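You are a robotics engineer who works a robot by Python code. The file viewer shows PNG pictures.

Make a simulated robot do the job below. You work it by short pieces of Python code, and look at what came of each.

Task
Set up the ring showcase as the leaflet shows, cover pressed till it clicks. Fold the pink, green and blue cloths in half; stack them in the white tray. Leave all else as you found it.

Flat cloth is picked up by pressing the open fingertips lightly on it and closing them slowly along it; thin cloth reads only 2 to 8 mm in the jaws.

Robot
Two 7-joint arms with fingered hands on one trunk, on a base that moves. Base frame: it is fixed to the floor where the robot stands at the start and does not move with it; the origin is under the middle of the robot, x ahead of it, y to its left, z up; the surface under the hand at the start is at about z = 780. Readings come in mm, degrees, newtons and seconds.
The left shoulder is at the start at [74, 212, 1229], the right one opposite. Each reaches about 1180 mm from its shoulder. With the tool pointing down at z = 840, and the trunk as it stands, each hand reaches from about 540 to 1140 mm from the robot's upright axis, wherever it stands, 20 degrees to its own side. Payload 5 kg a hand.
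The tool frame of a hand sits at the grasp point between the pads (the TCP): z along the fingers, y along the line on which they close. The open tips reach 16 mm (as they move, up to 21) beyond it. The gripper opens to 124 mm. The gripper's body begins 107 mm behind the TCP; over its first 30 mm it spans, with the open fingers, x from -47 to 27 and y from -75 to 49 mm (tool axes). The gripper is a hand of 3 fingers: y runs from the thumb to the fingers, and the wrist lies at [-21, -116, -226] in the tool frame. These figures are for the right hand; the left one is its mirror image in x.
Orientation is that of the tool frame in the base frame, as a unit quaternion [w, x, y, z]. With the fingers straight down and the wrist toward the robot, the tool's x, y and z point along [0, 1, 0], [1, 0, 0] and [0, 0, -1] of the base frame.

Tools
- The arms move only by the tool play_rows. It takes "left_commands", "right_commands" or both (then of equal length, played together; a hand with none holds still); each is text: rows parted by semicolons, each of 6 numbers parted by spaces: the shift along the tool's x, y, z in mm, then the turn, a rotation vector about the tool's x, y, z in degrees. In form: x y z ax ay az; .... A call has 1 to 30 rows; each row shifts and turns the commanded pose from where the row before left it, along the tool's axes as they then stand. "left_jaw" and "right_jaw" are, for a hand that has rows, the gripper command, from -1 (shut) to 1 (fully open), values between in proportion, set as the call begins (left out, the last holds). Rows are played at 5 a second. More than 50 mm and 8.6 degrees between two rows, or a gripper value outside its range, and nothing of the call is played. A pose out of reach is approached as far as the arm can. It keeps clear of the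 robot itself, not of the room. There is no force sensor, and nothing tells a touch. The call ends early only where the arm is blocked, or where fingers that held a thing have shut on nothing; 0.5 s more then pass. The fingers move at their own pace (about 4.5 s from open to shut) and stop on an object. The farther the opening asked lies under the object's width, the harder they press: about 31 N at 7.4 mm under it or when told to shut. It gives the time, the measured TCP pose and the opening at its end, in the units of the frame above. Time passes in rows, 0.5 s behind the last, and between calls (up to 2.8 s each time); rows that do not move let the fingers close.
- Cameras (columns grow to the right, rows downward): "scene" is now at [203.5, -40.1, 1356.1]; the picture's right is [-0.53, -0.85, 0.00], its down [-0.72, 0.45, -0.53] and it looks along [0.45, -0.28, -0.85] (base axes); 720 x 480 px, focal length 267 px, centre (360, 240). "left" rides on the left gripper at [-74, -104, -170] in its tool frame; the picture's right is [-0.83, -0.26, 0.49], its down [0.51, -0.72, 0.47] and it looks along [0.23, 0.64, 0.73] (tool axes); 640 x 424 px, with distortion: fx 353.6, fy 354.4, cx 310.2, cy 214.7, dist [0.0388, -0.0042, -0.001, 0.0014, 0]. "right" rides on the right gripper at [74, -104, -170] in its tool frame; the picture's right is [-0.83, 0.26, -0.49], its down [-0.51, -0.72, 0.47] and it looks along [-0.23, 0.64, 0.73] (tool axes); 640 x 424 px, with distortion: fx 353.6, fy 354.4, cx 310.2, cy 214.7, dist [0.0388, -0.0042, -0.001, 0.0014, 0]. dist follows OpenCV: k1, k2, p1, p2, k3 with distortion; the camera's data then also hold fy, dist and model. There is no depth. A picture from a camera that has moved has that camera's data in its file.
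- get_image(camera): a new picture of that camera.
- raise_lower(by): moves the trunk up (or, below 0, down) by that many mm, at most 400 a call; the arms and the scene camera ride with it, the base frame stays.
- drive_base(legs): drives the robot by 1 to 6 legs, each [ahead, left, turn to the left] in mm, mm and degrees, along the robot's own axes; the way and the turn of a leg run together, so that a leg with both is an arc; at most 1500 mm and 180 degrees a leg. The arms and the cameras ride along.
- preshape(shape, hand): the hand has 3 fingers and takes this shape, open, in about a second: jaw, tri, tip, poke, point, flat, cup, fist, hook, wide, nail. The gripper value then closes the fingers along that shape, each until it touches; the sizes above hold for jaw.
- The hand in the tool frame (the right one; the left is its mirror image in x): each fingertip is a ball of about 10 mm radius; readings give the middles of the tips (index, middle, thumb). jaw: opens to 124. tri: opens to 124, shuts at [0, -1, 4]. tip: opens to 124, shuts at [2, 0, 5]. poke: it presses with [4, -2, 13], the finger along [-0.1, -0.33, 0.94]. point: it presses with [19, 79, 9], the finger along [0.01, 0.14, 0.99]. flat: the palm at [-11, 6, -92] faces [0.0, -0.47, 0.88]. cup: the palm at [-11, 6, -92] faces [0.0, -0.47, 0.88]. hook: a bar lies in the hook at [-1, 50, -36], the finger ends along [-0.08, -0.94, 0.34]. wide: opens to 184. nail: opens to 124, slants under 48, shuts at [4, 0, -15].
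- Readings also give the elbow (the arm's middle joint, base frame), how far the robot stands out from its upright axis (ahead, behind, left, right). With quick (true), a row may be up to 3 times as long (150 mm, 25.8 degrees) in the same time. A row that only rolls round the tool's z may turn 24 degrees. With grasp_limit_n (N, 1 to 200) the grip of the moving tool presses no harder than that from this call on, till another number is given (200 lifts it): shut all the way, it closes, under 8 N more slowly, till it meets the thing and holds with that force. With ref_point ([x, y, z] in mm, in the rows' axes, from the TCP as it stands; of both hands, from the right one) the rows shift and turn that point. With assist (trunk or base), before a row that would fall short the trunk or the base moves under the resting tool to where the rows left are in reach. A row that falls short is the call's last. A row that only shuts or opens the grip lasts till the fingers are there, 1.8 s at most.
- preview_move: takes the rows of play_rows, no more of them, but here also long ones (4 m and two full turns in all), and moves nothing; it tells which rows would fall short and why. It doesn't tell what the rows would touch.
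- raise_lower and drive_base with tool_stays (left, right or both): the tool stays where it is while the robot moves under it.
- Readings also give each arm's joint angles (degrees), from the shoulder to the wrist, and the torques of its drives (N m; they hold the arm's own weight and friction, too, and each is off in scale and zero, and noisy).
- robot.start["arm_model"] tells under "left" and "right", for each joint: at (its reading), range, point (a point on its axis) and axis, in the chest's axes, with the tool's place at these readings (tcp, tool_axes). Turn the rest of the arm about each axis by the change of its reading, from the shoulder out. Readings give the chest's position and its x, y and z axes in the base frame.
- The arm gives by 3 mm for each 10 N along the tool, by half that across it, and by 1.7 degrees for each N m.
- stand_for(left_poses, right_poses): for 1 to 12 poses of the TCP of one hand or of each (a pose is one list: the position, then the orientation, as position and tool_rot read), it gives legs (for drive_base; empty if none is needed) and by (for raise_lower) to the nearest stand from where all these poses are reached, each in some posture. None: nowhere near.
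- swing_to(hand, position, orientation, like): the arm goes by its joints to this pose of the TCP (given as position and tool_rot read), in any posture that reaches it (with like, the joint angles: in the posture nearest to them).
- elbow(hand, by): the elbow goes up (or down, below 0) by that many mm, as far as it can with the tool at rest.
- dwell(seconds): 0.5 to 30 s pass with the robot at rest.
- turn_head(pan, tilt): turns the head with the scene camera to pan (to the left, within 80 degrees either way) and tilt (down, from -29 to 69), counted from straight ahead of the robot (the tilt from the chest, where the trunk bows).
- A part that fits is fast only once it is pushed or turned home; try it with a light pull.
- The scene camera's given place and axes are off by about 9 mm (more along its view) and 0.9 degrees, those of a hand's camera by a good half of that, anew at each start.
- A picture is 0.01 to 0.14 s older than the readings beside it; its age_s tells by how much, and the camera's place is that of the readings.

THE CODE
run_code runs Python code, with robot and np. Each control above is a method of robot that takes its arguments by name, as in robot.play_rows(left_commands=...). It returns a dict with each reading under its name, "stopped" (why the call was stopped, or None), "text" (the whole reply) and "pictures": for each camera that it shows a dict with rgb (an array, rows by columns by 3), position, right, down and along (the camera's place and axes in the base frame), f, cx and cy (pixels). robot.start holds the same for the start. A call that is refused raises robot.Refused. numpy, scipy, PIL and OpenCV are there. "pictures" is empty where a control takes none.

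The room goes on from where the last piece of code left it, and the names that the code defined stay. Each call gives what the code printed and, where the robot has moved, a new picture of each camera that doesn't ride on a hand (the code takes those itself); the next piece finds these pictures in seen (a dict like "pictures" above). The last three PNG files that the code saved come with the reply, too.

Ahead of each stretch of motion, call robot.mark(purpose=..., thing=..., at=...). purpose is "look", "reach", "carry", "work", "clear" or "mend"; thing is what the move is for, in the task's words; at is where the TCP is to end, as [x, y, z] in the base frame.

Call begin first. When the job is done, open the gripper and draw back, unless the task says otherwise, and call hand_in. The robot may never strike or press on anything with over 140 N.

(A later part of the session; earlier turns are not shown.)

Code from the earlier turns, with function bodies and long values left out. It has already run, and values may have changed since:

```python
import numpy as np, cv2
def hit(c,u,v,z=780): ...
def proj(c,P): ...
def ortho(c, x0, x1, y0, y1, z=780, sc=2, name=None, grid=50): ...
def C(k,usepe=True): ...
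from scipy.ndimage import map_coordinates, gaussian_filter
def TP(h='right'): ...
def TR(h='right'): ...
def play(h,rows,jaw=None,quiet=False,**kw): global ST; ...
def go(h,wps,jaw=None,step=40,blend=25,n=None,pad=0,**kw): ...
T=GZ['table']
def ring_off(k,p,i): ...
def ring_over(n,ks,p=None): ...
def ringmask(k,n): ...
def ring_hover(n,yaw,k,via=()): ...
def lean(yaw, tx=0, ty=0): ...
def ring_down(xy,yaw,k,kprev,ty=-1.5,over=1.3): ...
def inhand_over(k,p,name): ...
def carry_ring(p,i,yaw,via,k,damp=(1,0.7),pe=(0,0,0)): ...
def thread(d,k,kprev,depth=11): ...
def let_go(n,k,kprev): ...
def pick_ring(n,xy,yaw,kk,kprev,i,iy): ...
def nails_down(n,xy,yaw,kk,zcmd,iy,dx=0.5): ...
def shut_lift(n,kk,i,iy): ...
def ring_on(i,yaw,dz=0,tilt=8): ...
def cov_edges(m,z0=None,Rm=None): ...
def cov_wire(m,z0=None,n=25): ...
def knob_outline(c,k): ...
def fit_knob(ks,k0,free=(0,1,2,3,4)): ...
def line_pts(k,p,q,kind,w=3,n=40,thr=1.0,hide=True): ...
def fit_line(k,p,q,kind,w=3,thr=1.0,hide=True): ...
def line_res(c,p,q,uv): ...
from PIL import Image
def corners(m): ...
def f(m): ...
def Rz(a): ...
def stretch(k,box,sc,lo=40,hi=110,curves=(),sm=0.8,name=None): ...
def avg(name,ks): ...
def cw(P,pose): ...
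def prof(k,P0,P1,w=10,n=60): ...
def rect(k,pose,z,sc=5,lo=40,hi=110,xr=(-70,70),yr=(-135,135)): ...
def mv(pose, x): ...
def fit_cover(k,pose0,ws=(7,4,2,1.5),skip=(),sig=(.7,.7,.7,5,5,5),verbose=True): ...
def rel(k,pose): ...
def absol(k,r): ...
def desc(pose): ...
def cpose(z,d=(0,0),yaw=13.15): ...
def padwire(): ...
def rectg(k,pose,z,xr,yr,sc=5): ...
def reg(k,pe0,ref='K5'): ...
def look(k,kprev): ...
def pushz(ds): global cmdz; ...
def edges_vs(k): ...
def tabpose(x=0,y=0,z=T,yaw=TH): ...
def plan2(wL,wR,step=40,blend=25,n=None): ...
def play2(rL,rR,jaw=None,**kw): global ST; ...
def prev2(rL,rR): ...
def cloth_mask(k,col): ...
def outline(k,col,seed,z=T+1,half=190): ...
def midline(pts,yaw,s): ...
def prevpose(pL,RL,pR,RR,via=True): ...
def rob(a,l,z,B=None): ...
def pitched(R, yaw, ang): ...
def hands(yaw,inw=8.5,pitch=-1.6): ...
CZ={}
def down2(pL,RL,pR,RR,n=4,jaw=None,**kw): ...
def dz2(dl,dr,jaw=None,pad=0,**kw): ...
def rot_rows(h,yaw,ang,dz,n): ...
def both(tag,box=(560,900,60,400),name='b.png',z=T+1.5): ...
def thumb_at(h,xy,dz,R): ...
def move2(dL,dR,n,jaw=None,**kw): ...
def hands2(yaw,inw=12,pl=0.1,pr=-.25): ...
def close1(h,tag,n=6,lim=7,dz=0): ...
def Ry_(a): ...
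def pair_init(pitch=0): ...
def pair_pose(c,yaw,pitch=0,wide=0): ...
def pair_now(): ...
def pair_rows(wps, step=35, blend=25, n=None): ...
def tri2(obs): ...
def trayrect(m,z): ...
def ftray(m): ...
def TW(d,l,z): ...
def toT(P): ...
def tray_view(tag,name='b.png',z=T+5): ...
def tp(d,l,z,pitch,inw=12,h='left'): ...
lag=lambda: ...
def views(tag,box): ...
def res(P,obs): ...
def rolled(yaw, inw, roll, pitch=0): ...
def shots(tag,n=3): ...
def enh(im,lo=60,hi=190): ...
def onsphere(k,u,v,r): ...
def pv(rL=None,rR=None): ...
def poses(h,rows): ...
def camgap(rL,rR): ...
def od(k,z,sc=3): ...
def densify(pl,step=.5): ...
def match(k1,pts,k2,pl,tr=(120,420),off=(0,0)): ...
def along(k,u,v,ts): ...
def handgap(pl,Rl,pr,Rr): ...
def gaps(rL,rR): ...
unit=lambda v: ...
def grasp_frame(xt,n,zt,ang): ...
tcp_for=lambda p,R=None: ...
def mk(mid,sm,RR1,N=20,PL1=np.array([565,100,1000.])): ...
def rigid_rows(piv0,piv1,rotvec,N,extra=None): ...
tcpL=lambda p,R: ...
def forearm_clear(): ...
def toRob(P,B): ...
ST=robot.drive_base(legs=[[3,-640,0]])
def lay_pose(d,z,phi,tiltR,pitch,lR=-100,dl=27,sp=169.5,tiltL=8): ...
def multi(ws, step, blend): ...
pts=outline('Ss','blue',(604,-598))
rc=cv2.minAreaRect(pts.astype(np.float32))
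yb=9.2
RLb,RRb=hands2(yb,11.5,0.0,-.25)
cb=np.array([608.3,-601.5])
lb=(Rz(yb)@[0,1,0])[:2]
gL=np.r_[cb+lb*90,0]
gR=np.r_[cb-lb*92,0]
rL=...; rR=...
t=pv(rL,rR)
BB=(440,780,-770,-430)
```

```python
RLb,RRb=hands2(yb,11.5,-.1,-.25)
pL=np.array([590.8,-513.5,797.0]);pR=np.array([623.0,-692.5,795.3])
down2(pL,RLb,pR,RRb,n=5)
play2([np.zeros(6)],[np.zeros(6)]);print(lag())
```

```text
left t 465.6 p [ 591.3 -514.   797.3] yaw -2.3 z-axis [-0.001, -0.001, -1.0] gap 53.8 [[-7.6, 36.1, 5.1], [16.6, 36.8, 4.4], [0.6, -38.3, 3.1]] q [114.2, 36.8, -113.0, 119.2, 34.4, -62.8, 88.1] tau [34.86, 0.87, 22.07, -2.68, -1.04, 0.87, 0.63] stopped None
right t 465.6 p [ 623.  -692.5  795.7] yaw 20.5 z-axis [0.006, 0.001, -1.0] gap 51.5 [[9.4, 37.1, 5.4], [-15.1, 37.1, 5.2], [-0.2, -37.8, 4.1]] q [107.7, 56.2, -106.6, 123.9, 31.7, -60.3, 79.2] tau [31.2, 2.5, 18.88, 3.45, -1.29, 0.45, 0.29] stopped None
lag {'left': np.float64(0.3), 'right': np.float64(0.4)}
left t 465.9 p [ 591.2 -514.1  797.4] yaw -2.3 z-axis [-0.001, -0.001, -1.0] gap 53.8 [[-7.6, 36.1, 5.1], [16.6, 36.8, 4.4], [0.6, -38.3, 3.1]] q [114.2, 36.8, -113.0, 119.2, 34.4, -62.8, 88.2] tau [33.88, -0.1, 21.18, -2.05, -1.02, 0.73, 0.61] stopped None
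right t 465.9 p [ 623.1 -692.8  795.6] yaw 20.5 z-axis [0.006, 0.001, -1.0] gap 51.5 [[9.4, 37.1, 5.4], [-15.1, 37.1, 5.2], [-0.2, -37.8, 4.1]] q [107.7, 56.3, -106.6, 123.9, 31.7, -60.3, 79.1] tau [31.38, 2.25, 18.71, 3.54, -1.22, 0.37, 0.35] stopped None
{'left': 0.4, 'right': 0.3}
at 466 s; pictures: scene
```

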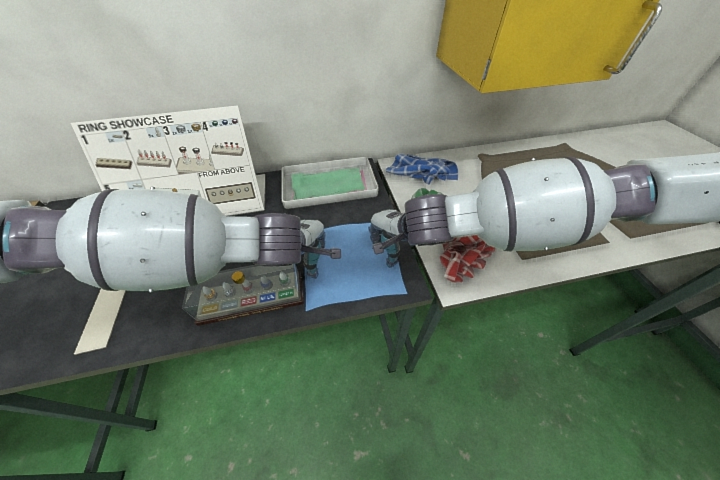

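```python
dz2([-1,-1],[-1,-1],pad=1)
```

```text
left t 466.6 p [ 591.3 -513.9  795.3] yaw -2.3 z-axis [-0.001, -0.001, -1.0] gap 53.8 [[-7.6, 36.1, 5.1], [16.6, 36.8, 4.4], [0.6, -38.3, 3.1]] q [114.0, 36.8, -113.0, 119.1, 34.2, -62.8, 88.2] tau [33.96, -1.37, 20.42, -1.52, -1.19, 0.74, 0.55] stopped None
right t 466.6 p [ 623.  -692.9  794.2] yaw 20.5 z-axis [0.006, 0.001, -1.0] gap 51.8 [[9.4, 37.1, 5.4], [-15.1, 37.1, 5.2], [-0.2, -37.8, 4.1]] q [107.5, 56.2, -106.6, 123.9, 31.6, -60.2, 79.2] tau [31.74, 1.75, 18.37, 3.5, -1.12, 0.27, 0.27] stopped None
lag {'left': np.float64(0.3), 'right': np.float64(0.9)}
at 467 s; pictures: scene
```

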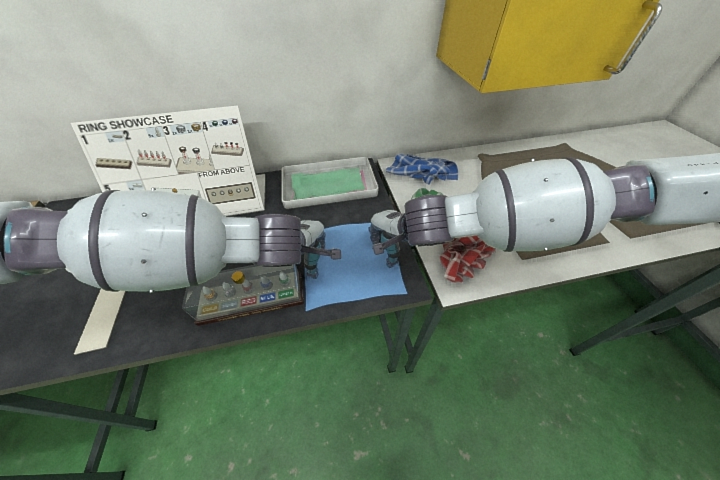

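```python
def dz1(h,ds,jaw=None,pad=0,**kw):
    up=TR(h).T@np.array([0,0,1.]);play(h,[np.r_[up*d,0,0,0] for d in ds]+[np.zeros(6)]*pad,jaw,**kw);CZ[h]+=sum(ds);print(lag())
robot.mark(purpose='work',thing='blue cloth',at=[623,-693,794])
dz1('right',[-1.1],pad=1)
views('v',BB)
dz1('right',[0],32,pad=6,grasp_limit_n=7)
views('w',BB)
Image.fromarray(np.vstack([np.hstack([ortho(C(h+k),*BB,z=T+1.5,sc=2.2) for h in 'LR']) for k in 'vw'])).save('b.png')
```

```text
right t 467.1 p [ 623.  -692.8  794.1] yaw 20.5 z-axis [0.006, 0.001, -1.0] gap 51.8 [[8.4, 37.0, 5.3], [-15.1, 37.1, 5.2], [-0.2, -37.8, 4.1]] q [107.5, 56.2, -106.6, 123.8, 31.6, -60.2, 79.1] tau [30.9, 1.44, 17.03, 3.22, -0.94, 0.32, 0.24] stopped None
{'left': 0.4, 'right': 1.9}
right t 469.6 p [ 623.3 -692.1  794.5] yaw 20.5 z-axis [0.003, 0.008, -1.0] gap 31.6 [[7.8, 26.6, 4.5], [-14.8, 24.7, 5.9], [-0.5, -27.6, 4.7]] q [107.4, 56.4, -106.3, 123.8, 31.8, -59.8, 79.2] tau [30.02, 2.42, 17.07, 3.87, -1.0, 0.28, 0.31] stopped stopped in row 5 (right hand): the held thing left the tool; the commanded pose is now the measured one
time: 469.6
left_position: [591.2, -513.9, 795.3]
left_tool_rot: [0.0, 0.721, 0.693, -0.001]
left_finger_gap: 53.8
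left_shape: jaw
left_fingertips: [[-7.6, 36.1, 5.1], [16.6, 36.8, 4.4], [0.6, -38.3, 3.1]]
left_joint angles: [114.0, 36.8, -113.0, 119.1, 34.2, -62.8, 88.2]
left_joint torques: [35.54, -0.34, 22.02, -0.92, -1.01, 0.67, 0.5]
left_elbow: [327.9, -102.9, 1182.9]
right_position: [623.3, -692.1, 794.5]
right_tool_rot: [-0.001, 0.57, 0.822, 0.004]
right_finger_gap: 31.6
right_shape: jaw
right_fingertips: [[7.8, 26.6, 4.5], [-14.8, 24.7, 5.9], [-0.5, -27.6, 4.7]]
right_joint angles: [107.4, 56.4, -106.3, 123.8, 31.8, -59.8, 79.2]
right_joint torques: [30.02, 2.42, 17.07, 3.87, -1.0, 0.28, 0.31]
right_elbow: [440.9, -1166.0, 1162.0]
right joints allow a turn about the tool's z of: [100.0, -50.0]
trunk travel left (down, up): [-421.0, 142.0]
robot x, y, heading: [-37.0, -662.9, 12.1]
stands out: [740.0, 260.0, 560.0, 680.0]
chest position: [18.5, -652.3, 1236.2]
chest axes: [[0.8618, 0.1858, -0.472], [-0.2108, 0.9775, 0.0], [0.4614, 0.0995, 0.8816]]
head pan, tilt: [-12.1, 50.1]
stopped in row 5 (right hand): the held thing left the tool; the commanded pose is now the measured one
{'left': 0.3, 'right': 2.3}
at 470 s; pictures: scene, a.png, b.png
```

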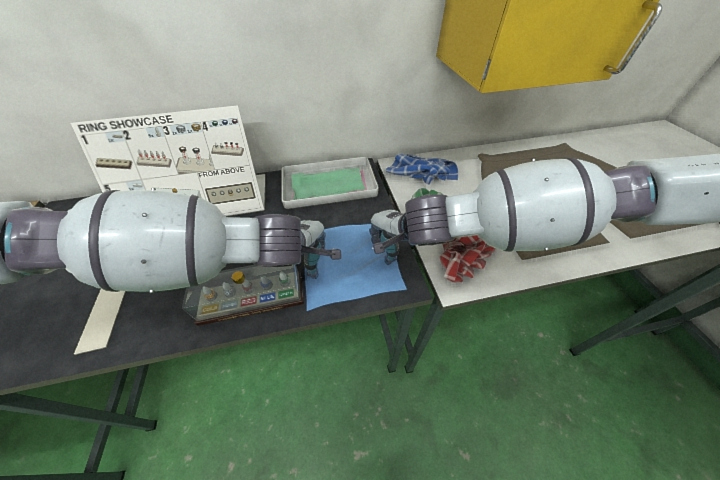

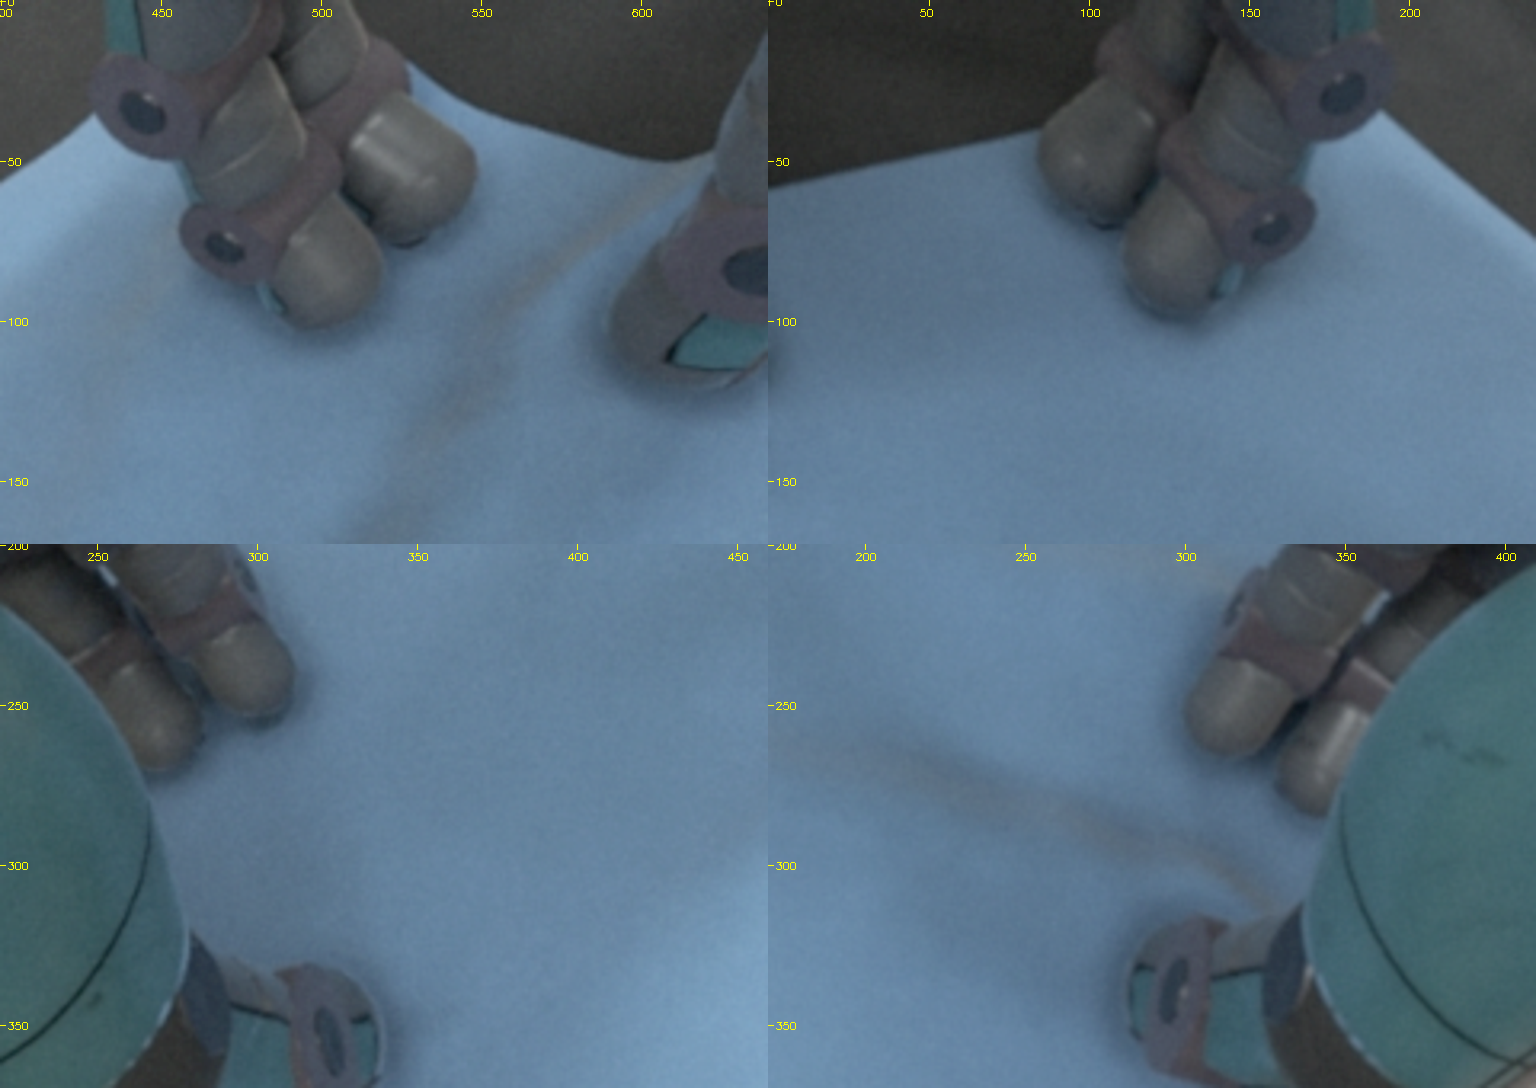

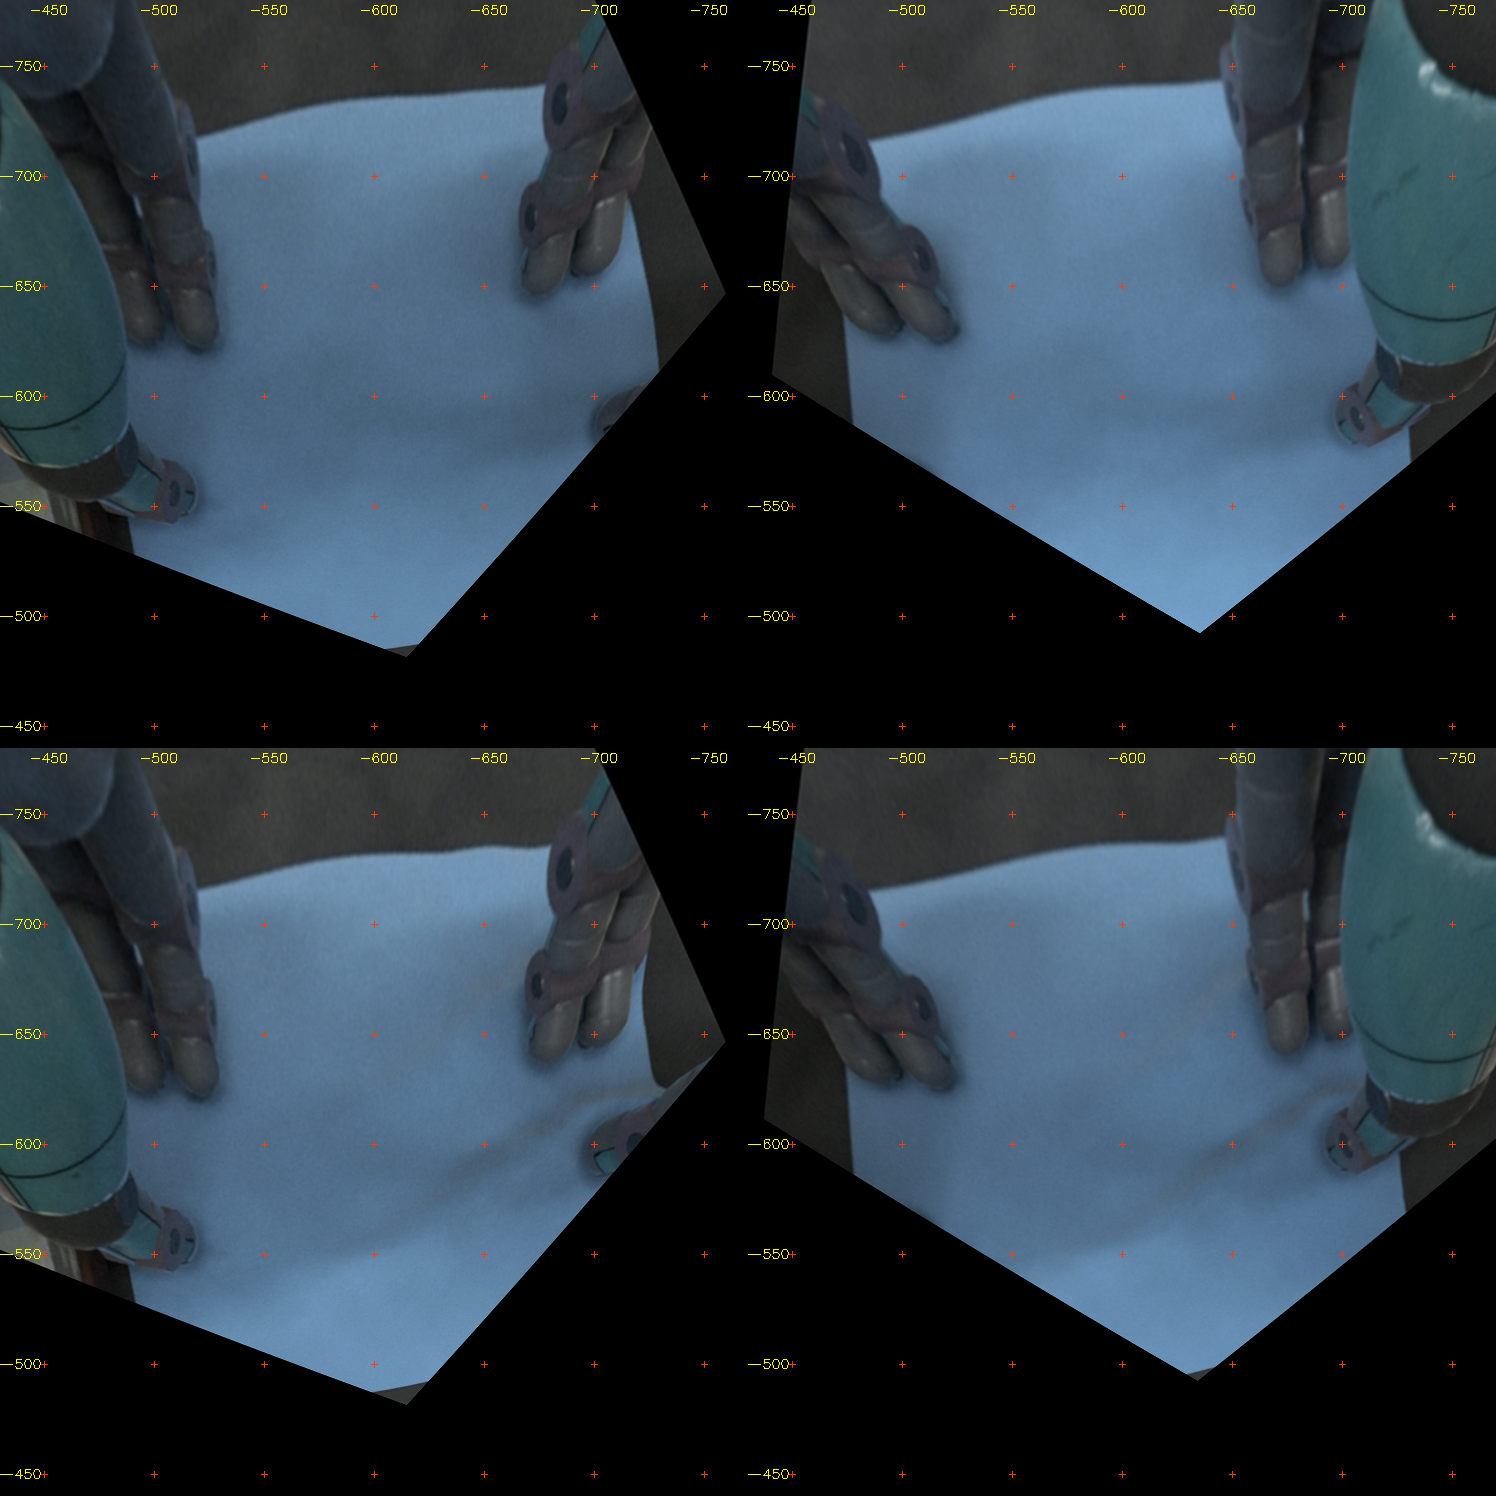

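```python
CZ['right']=794.5
dz1('right',[-1.3])
dz1('right',[0]*8+[.2,.2],0,pad=5,grasp_limit_n=7)
views('x',BB)
```

```text
right t 470.1 p [ 623.2 -691.9  794.4] yaw 20.5 z-axis [0.003, 0.008, -1.0] gap 31.9 [[7.8, 26.6, 4.5], [-14.8, 24.7, 5.9], [-0.5, -27.6, 4.7]] q [107.3, 56.4, -106.3, 123.7, 31.9, -59.7, 79.1] tau [29.55, 1.76, 15.28, 3.16, -0.72, 0.25, 0.22] stopped None
{'left': 0.5, 'right': 1.2}
right t 474.9 p [ 621.8 -691.5  795.2] yaw 20.6 z-axis [0.0, 0.007, -1.0] gap 0.0 [[8.8, 2.9, 5.0], [-15.7, 1.3, 3.9], [-0.3, -13.2, 5.3]] q [107.4, 56.4, -106.3, 123.8, 32.0, -59.8, 79.0] tau [29.59, 2.37, 16.26, 1.93, -1.44, 0.03, 0.24] stopped None
{'left': 0.7, 'right': 1.6}
at 475 s; pictures: scene, b.png, a.png
```

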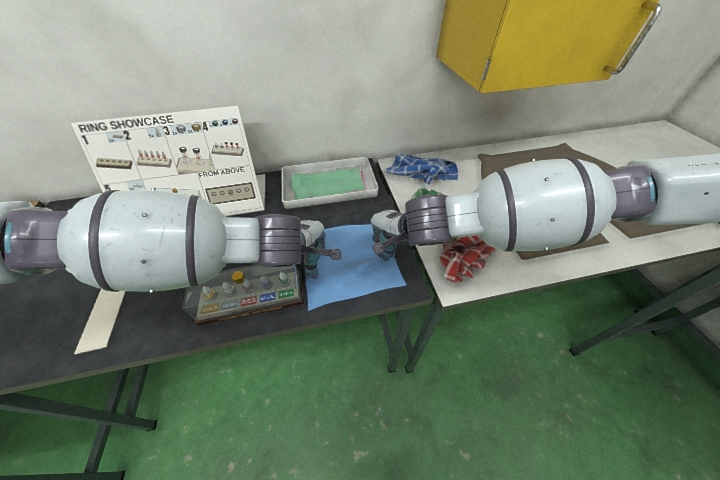

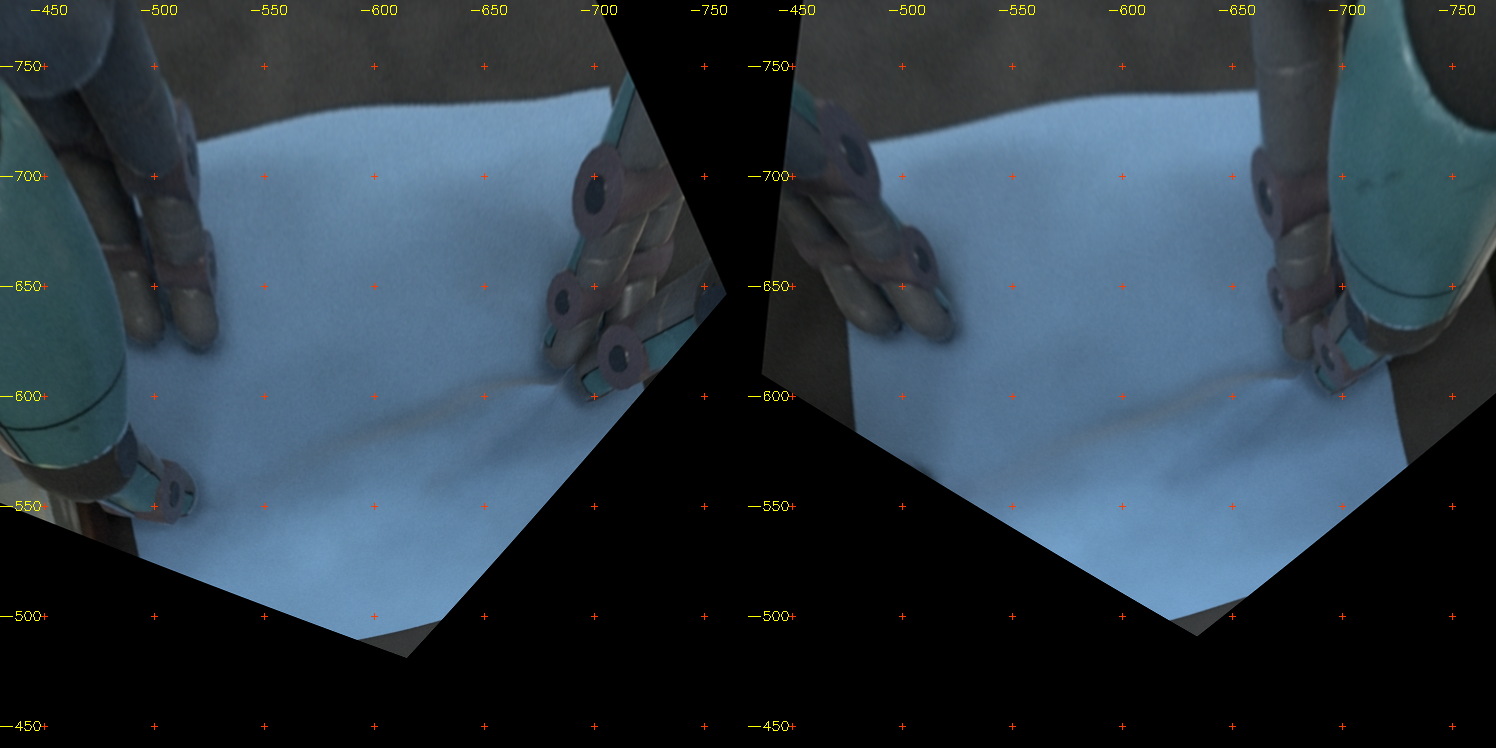

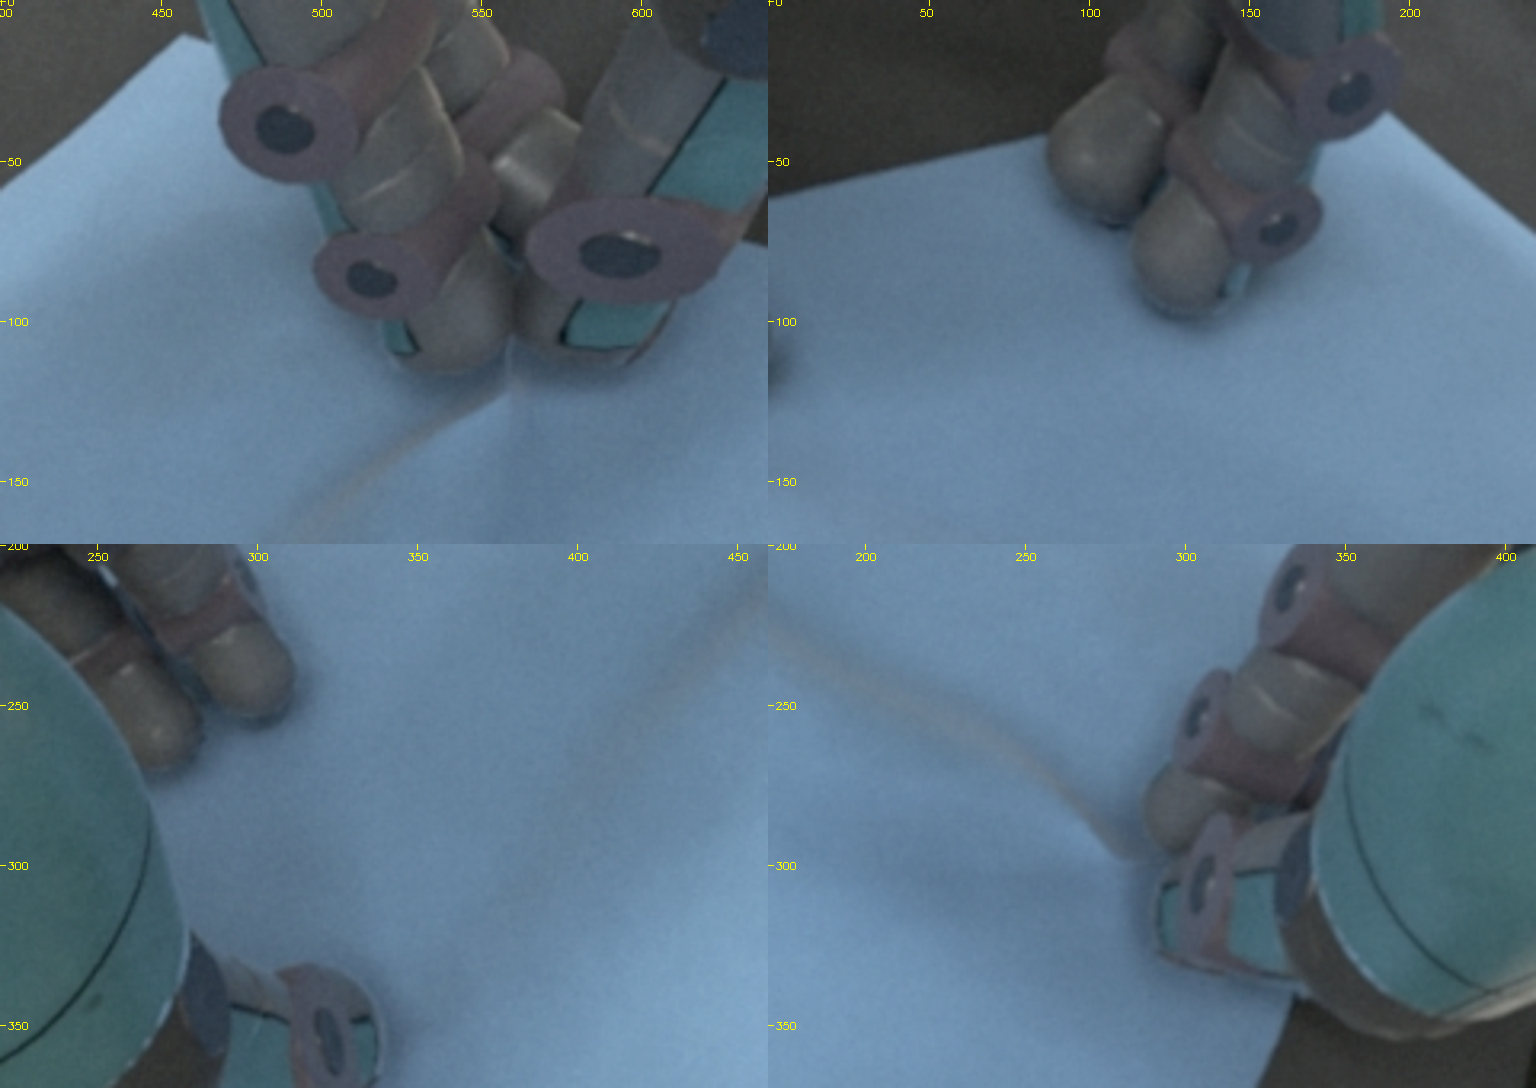

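```python
shots('y',5)
def edges(k,p,yaw,z=T+1.2,rng=170):
    # distances from p to the cloth's far and near edge along the given heading, in picture k
    c=C(k);f=(Rz(yaw)@[1,0,0]);s=np.arange(-rng,rng,.5);P=np.array([p[0],p[1],z])+s[:,None]*f;uv=proj(c,P)
    im=np.asarray(c['rgb']).astype(float);H,W=im.shape[:2];ok=(uv[:,0]>1)&(uv[:,0]<W-2)&(uv[:,1]>1)&(uv[:,1]<H-2)
    b=map_coordinates(im[...,2]-im[...,0],[uv[:,1],uv[:,0]],order=1)*ok;m=b>.5*np.percentile(b[ok],70)
    i=np.where(m)[0];return round(s[i[-1]],1),round(s[i[0]],1)
for nm,p in (('right',TP('right')),('left',TP('left'))):
    for dl in (0,25):
        q=p+Rz(yb)@np.array([0,dl*(1 if nm=='right' else -1),0]);print(nm,dl,'now',edges('Sy',q,yb),'at first',edges('Ss',q,yb),'L',edges('Ly',q,yb),'R',edges('Ry',q,yb))
Image.fromarray(np.hstack([ortho(C(k),440,780,-770,-430,z=T+1,sc=2.4) for k in ('Ss','Sy')])).save('a.png')
```

```text
right 0 now (np.float64(125.5), np.float64(-107.5)) at first (np.float64(126.0), np.float64(-122.5)) L (np.float64(115.0), np.float64(-46.0)) R (np.float64(164.5), np.float64(-75.0))
right 25 now (np.float64(124.0), np.float64(-105.5)) at first (np.float64(128.5), np.float64(-119.5)) L (np.float64(117.5), np.float64(-66.5)) R (np.float64(122.5), np.float64(-89.5))
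left 0 now (np.float64(38.5), np.float64(-120.5)) at first (np.float64(129.5), np.float64(-118.5)) L (np.float64(42.5), np.float64(-76.5)) R (np.float64(128.5), np.float64(-31.0))
left 25 now (np.float64(87.5), np.float64(-115.0)) at first (np.float64(131.0), np.float64(-117.0)) L (np.float64(123.5), np.float64(-91.0)) R (np.float64(129.0), np.float64(-52.0))
at 475 s; pictures: a.png
```

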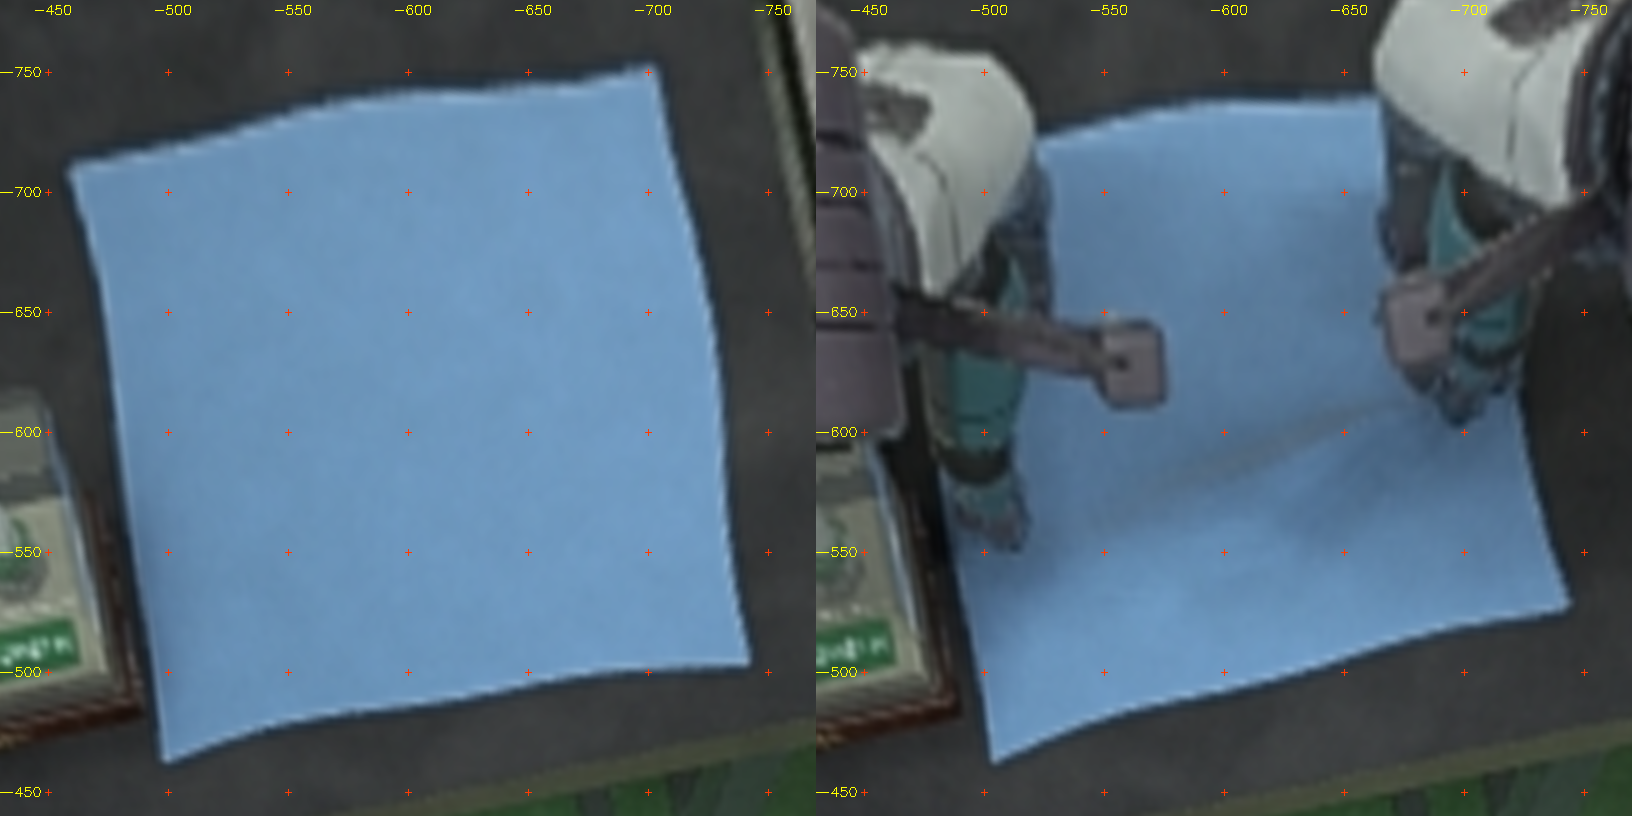

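```python
yR=yb+11.5
th=TP('right')+TR('right')@np.array([-0.3,-13.2,5.3]);print(th)
R1=lean(yR,0,-3.0);p1=th-R1@np.array([-.3,-22.5,4.7])
z0=TP('right')[2];go('right',[(p1,R1)],jaw=25,n=5,pad=1,grasp_limit_n=200);CZ['right']+=p1[2]-z0
if ST['stopped']: CZ['right']=TP('right')[2]
print(lag())
views('z',BB)
```

```text
[ 609.6 -696.4  789.9]
right t 476.6 p [ 630.4 -688.8  795.9] yaw 20.8 z-axis [0.047, 0.016, -0.999] gap 27.2 [[7.8, 22.0, 4.7], [-16.0, 22.6, 4.7], [0.1, -26.6, 4.3]] q [106.4, 56.3, -105.9, 123.7, 28.2, -59.6, 80.2] tau [29.77, 2.45, 16.07, 2.48, -1.28, 0.05, 0.18] stopped None
{'left': 0.7, 'right': 1.8}
at 477 s; pictures: scene, b.png, a.png
```

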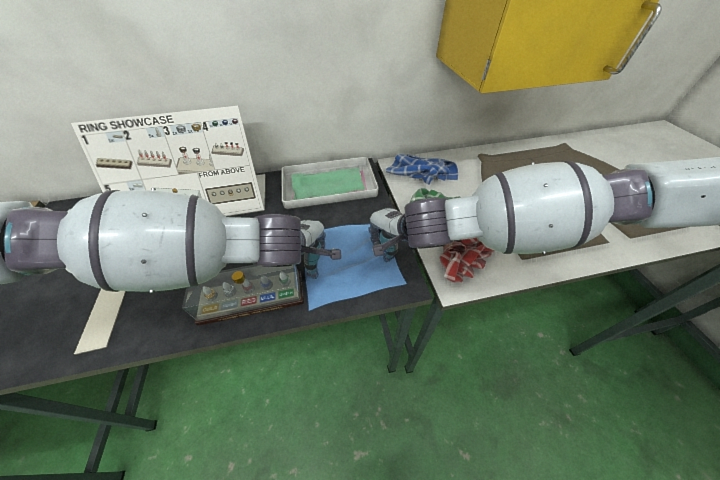

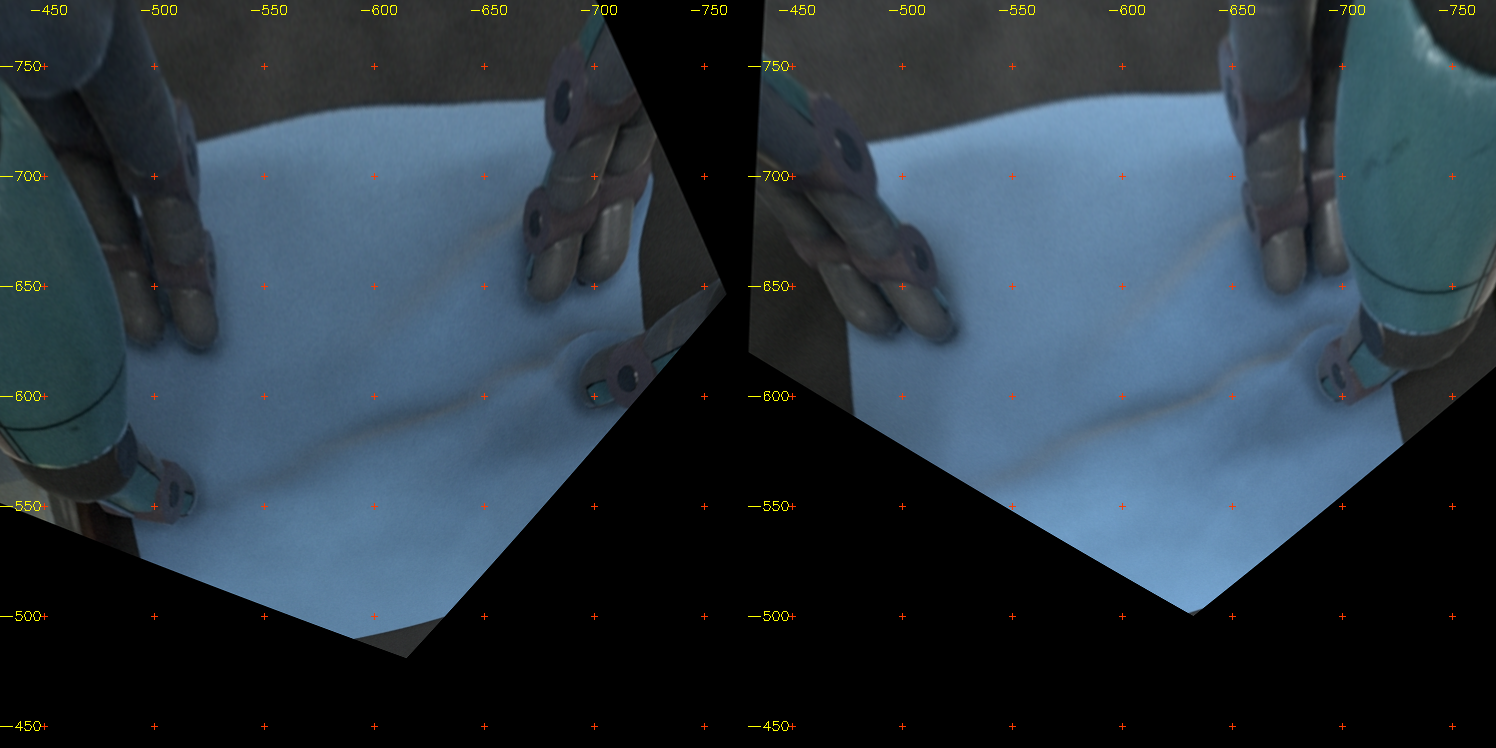

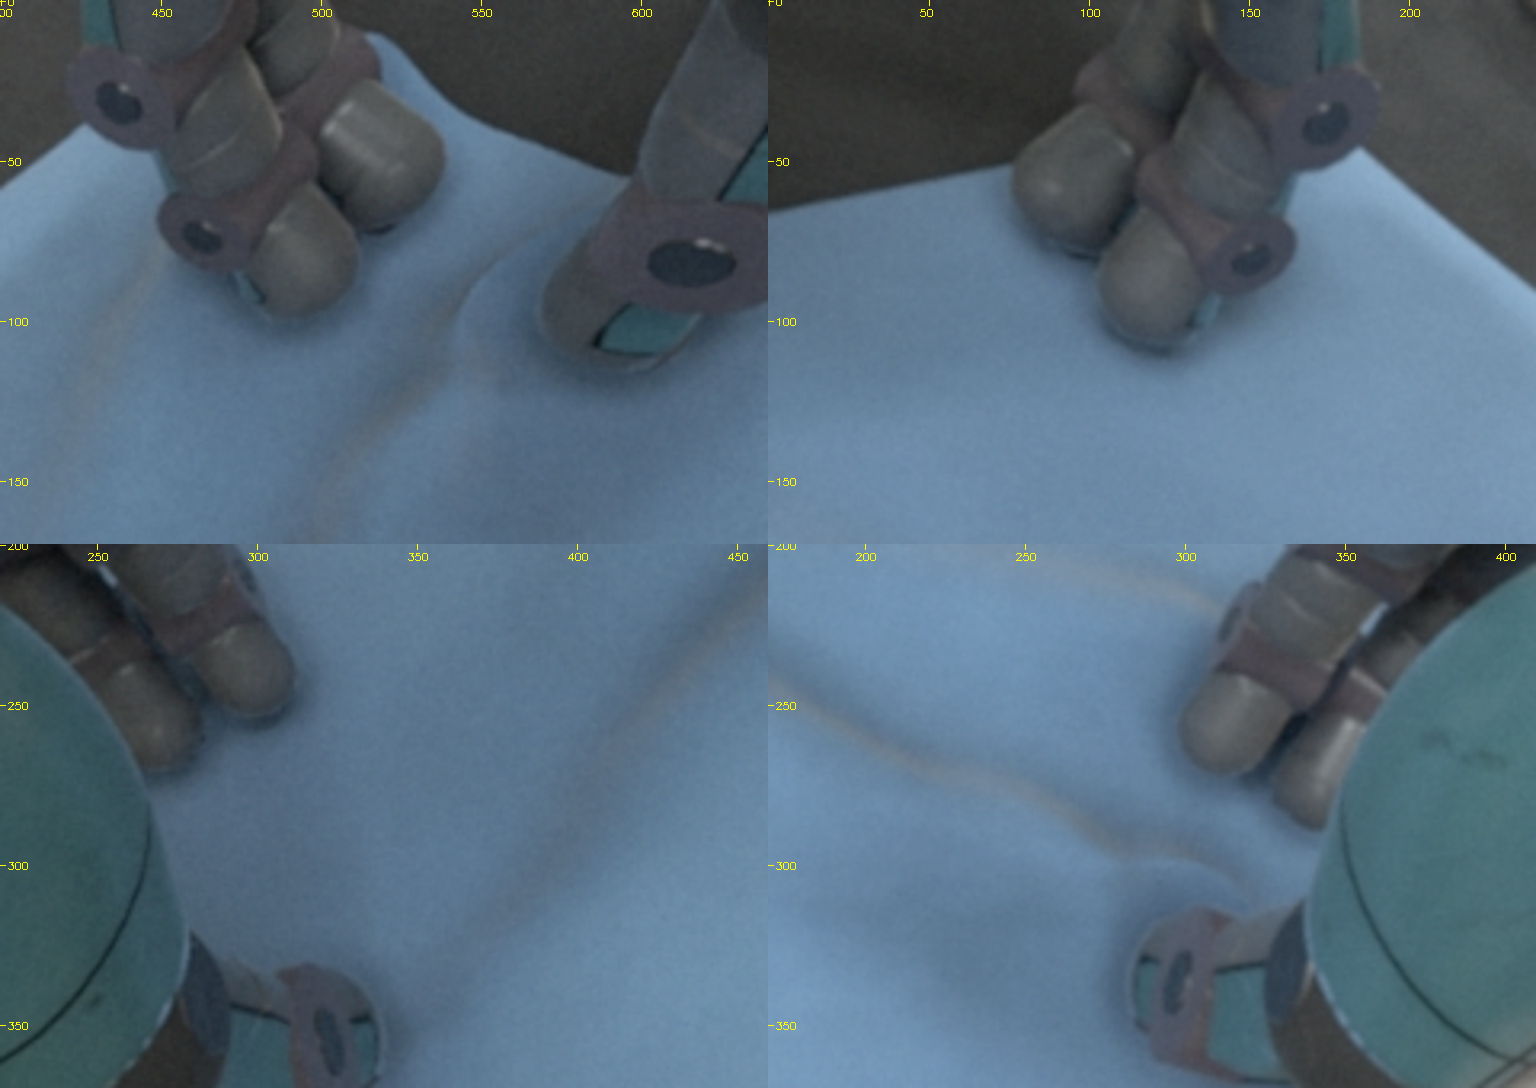

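```python
def pose_on(h,yaw,pitch,tt_,tf_,thumb_xy,zc,on='f'):
    R=lean(yaw,0,pitch);p=np.r_[thumb_xy,0]-R@tt_;p[2]=zc-(R@(tf_ if on=='f' else tt_))[2];return p,R
th=TP('right')+TR('right')@np.array([0,-26.6,4.4]);zc=th[2];print(th)
p,R=pose_on('right',yR,1.0,np.array([0,-26.6,4.4]),np.array([0,22.3,4.7]),th[:2],zc)
z0=TP('right')[2];go('right',[(p,R)],n=3);CZ['right']+=p[2]-z0;print(lag())
p,R=pose_on('right',yR,1.8,np.array([0,-19,4.6]),np.array([0,15.5,4.7]),th[:2],TP('right')[2]+(TR('right')@np.array([0,22.3,4.7]))[2])
z0=TP('right')[2];go('right',[(p,R)],jaw=13,n=6,pad=1,grasp_limit_n=7);CZ['right']+=p[2]-z0
if ST['stopped']: CZ['right']=TP('right')[2]
print(lag())
views('A',BB)
```

```text
[ 605.8 -698.2  790.2]
right t 477.7 p [ 632.2 -688.9  794. ] yaw 20.4 z-axis [-0.009, -0.003, -1.0] gap 24.6 [[7.8, 21.2, 3.8], [-16.0, 22.6, 4.7], [-0.9, -20.3, 3.1]] q [107.5, 55.4, -105.8, 122.2, 33.7, -59.9, 77.8] tau [31.21, 2.41, 18.35, 3.23, -1.13, 0.46, 0.36] stopped None
{'left': 0.4, 'right': 0.5}
right t 479.6 p [ 623.3 -691.   793.5] yaw 20.9 z-axis [-0.027, -0.008, -1.0] gap 14.6 [[7.4, 14.6, 3.1], [-15.4, 15.1, 3.5], [1.5, -13.2, 1.7]] q [107.5, 55.8, -105.8, 122.9, 34.8, -60.1, 77.0] tau [31.55, 1.68, 18.66, 3.26, -1.14, 0.41, 0.39] stopped None
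{'left': 0.6, 'right': -0.3}
at 480 s; pictures: scene, b.png, a.png
```

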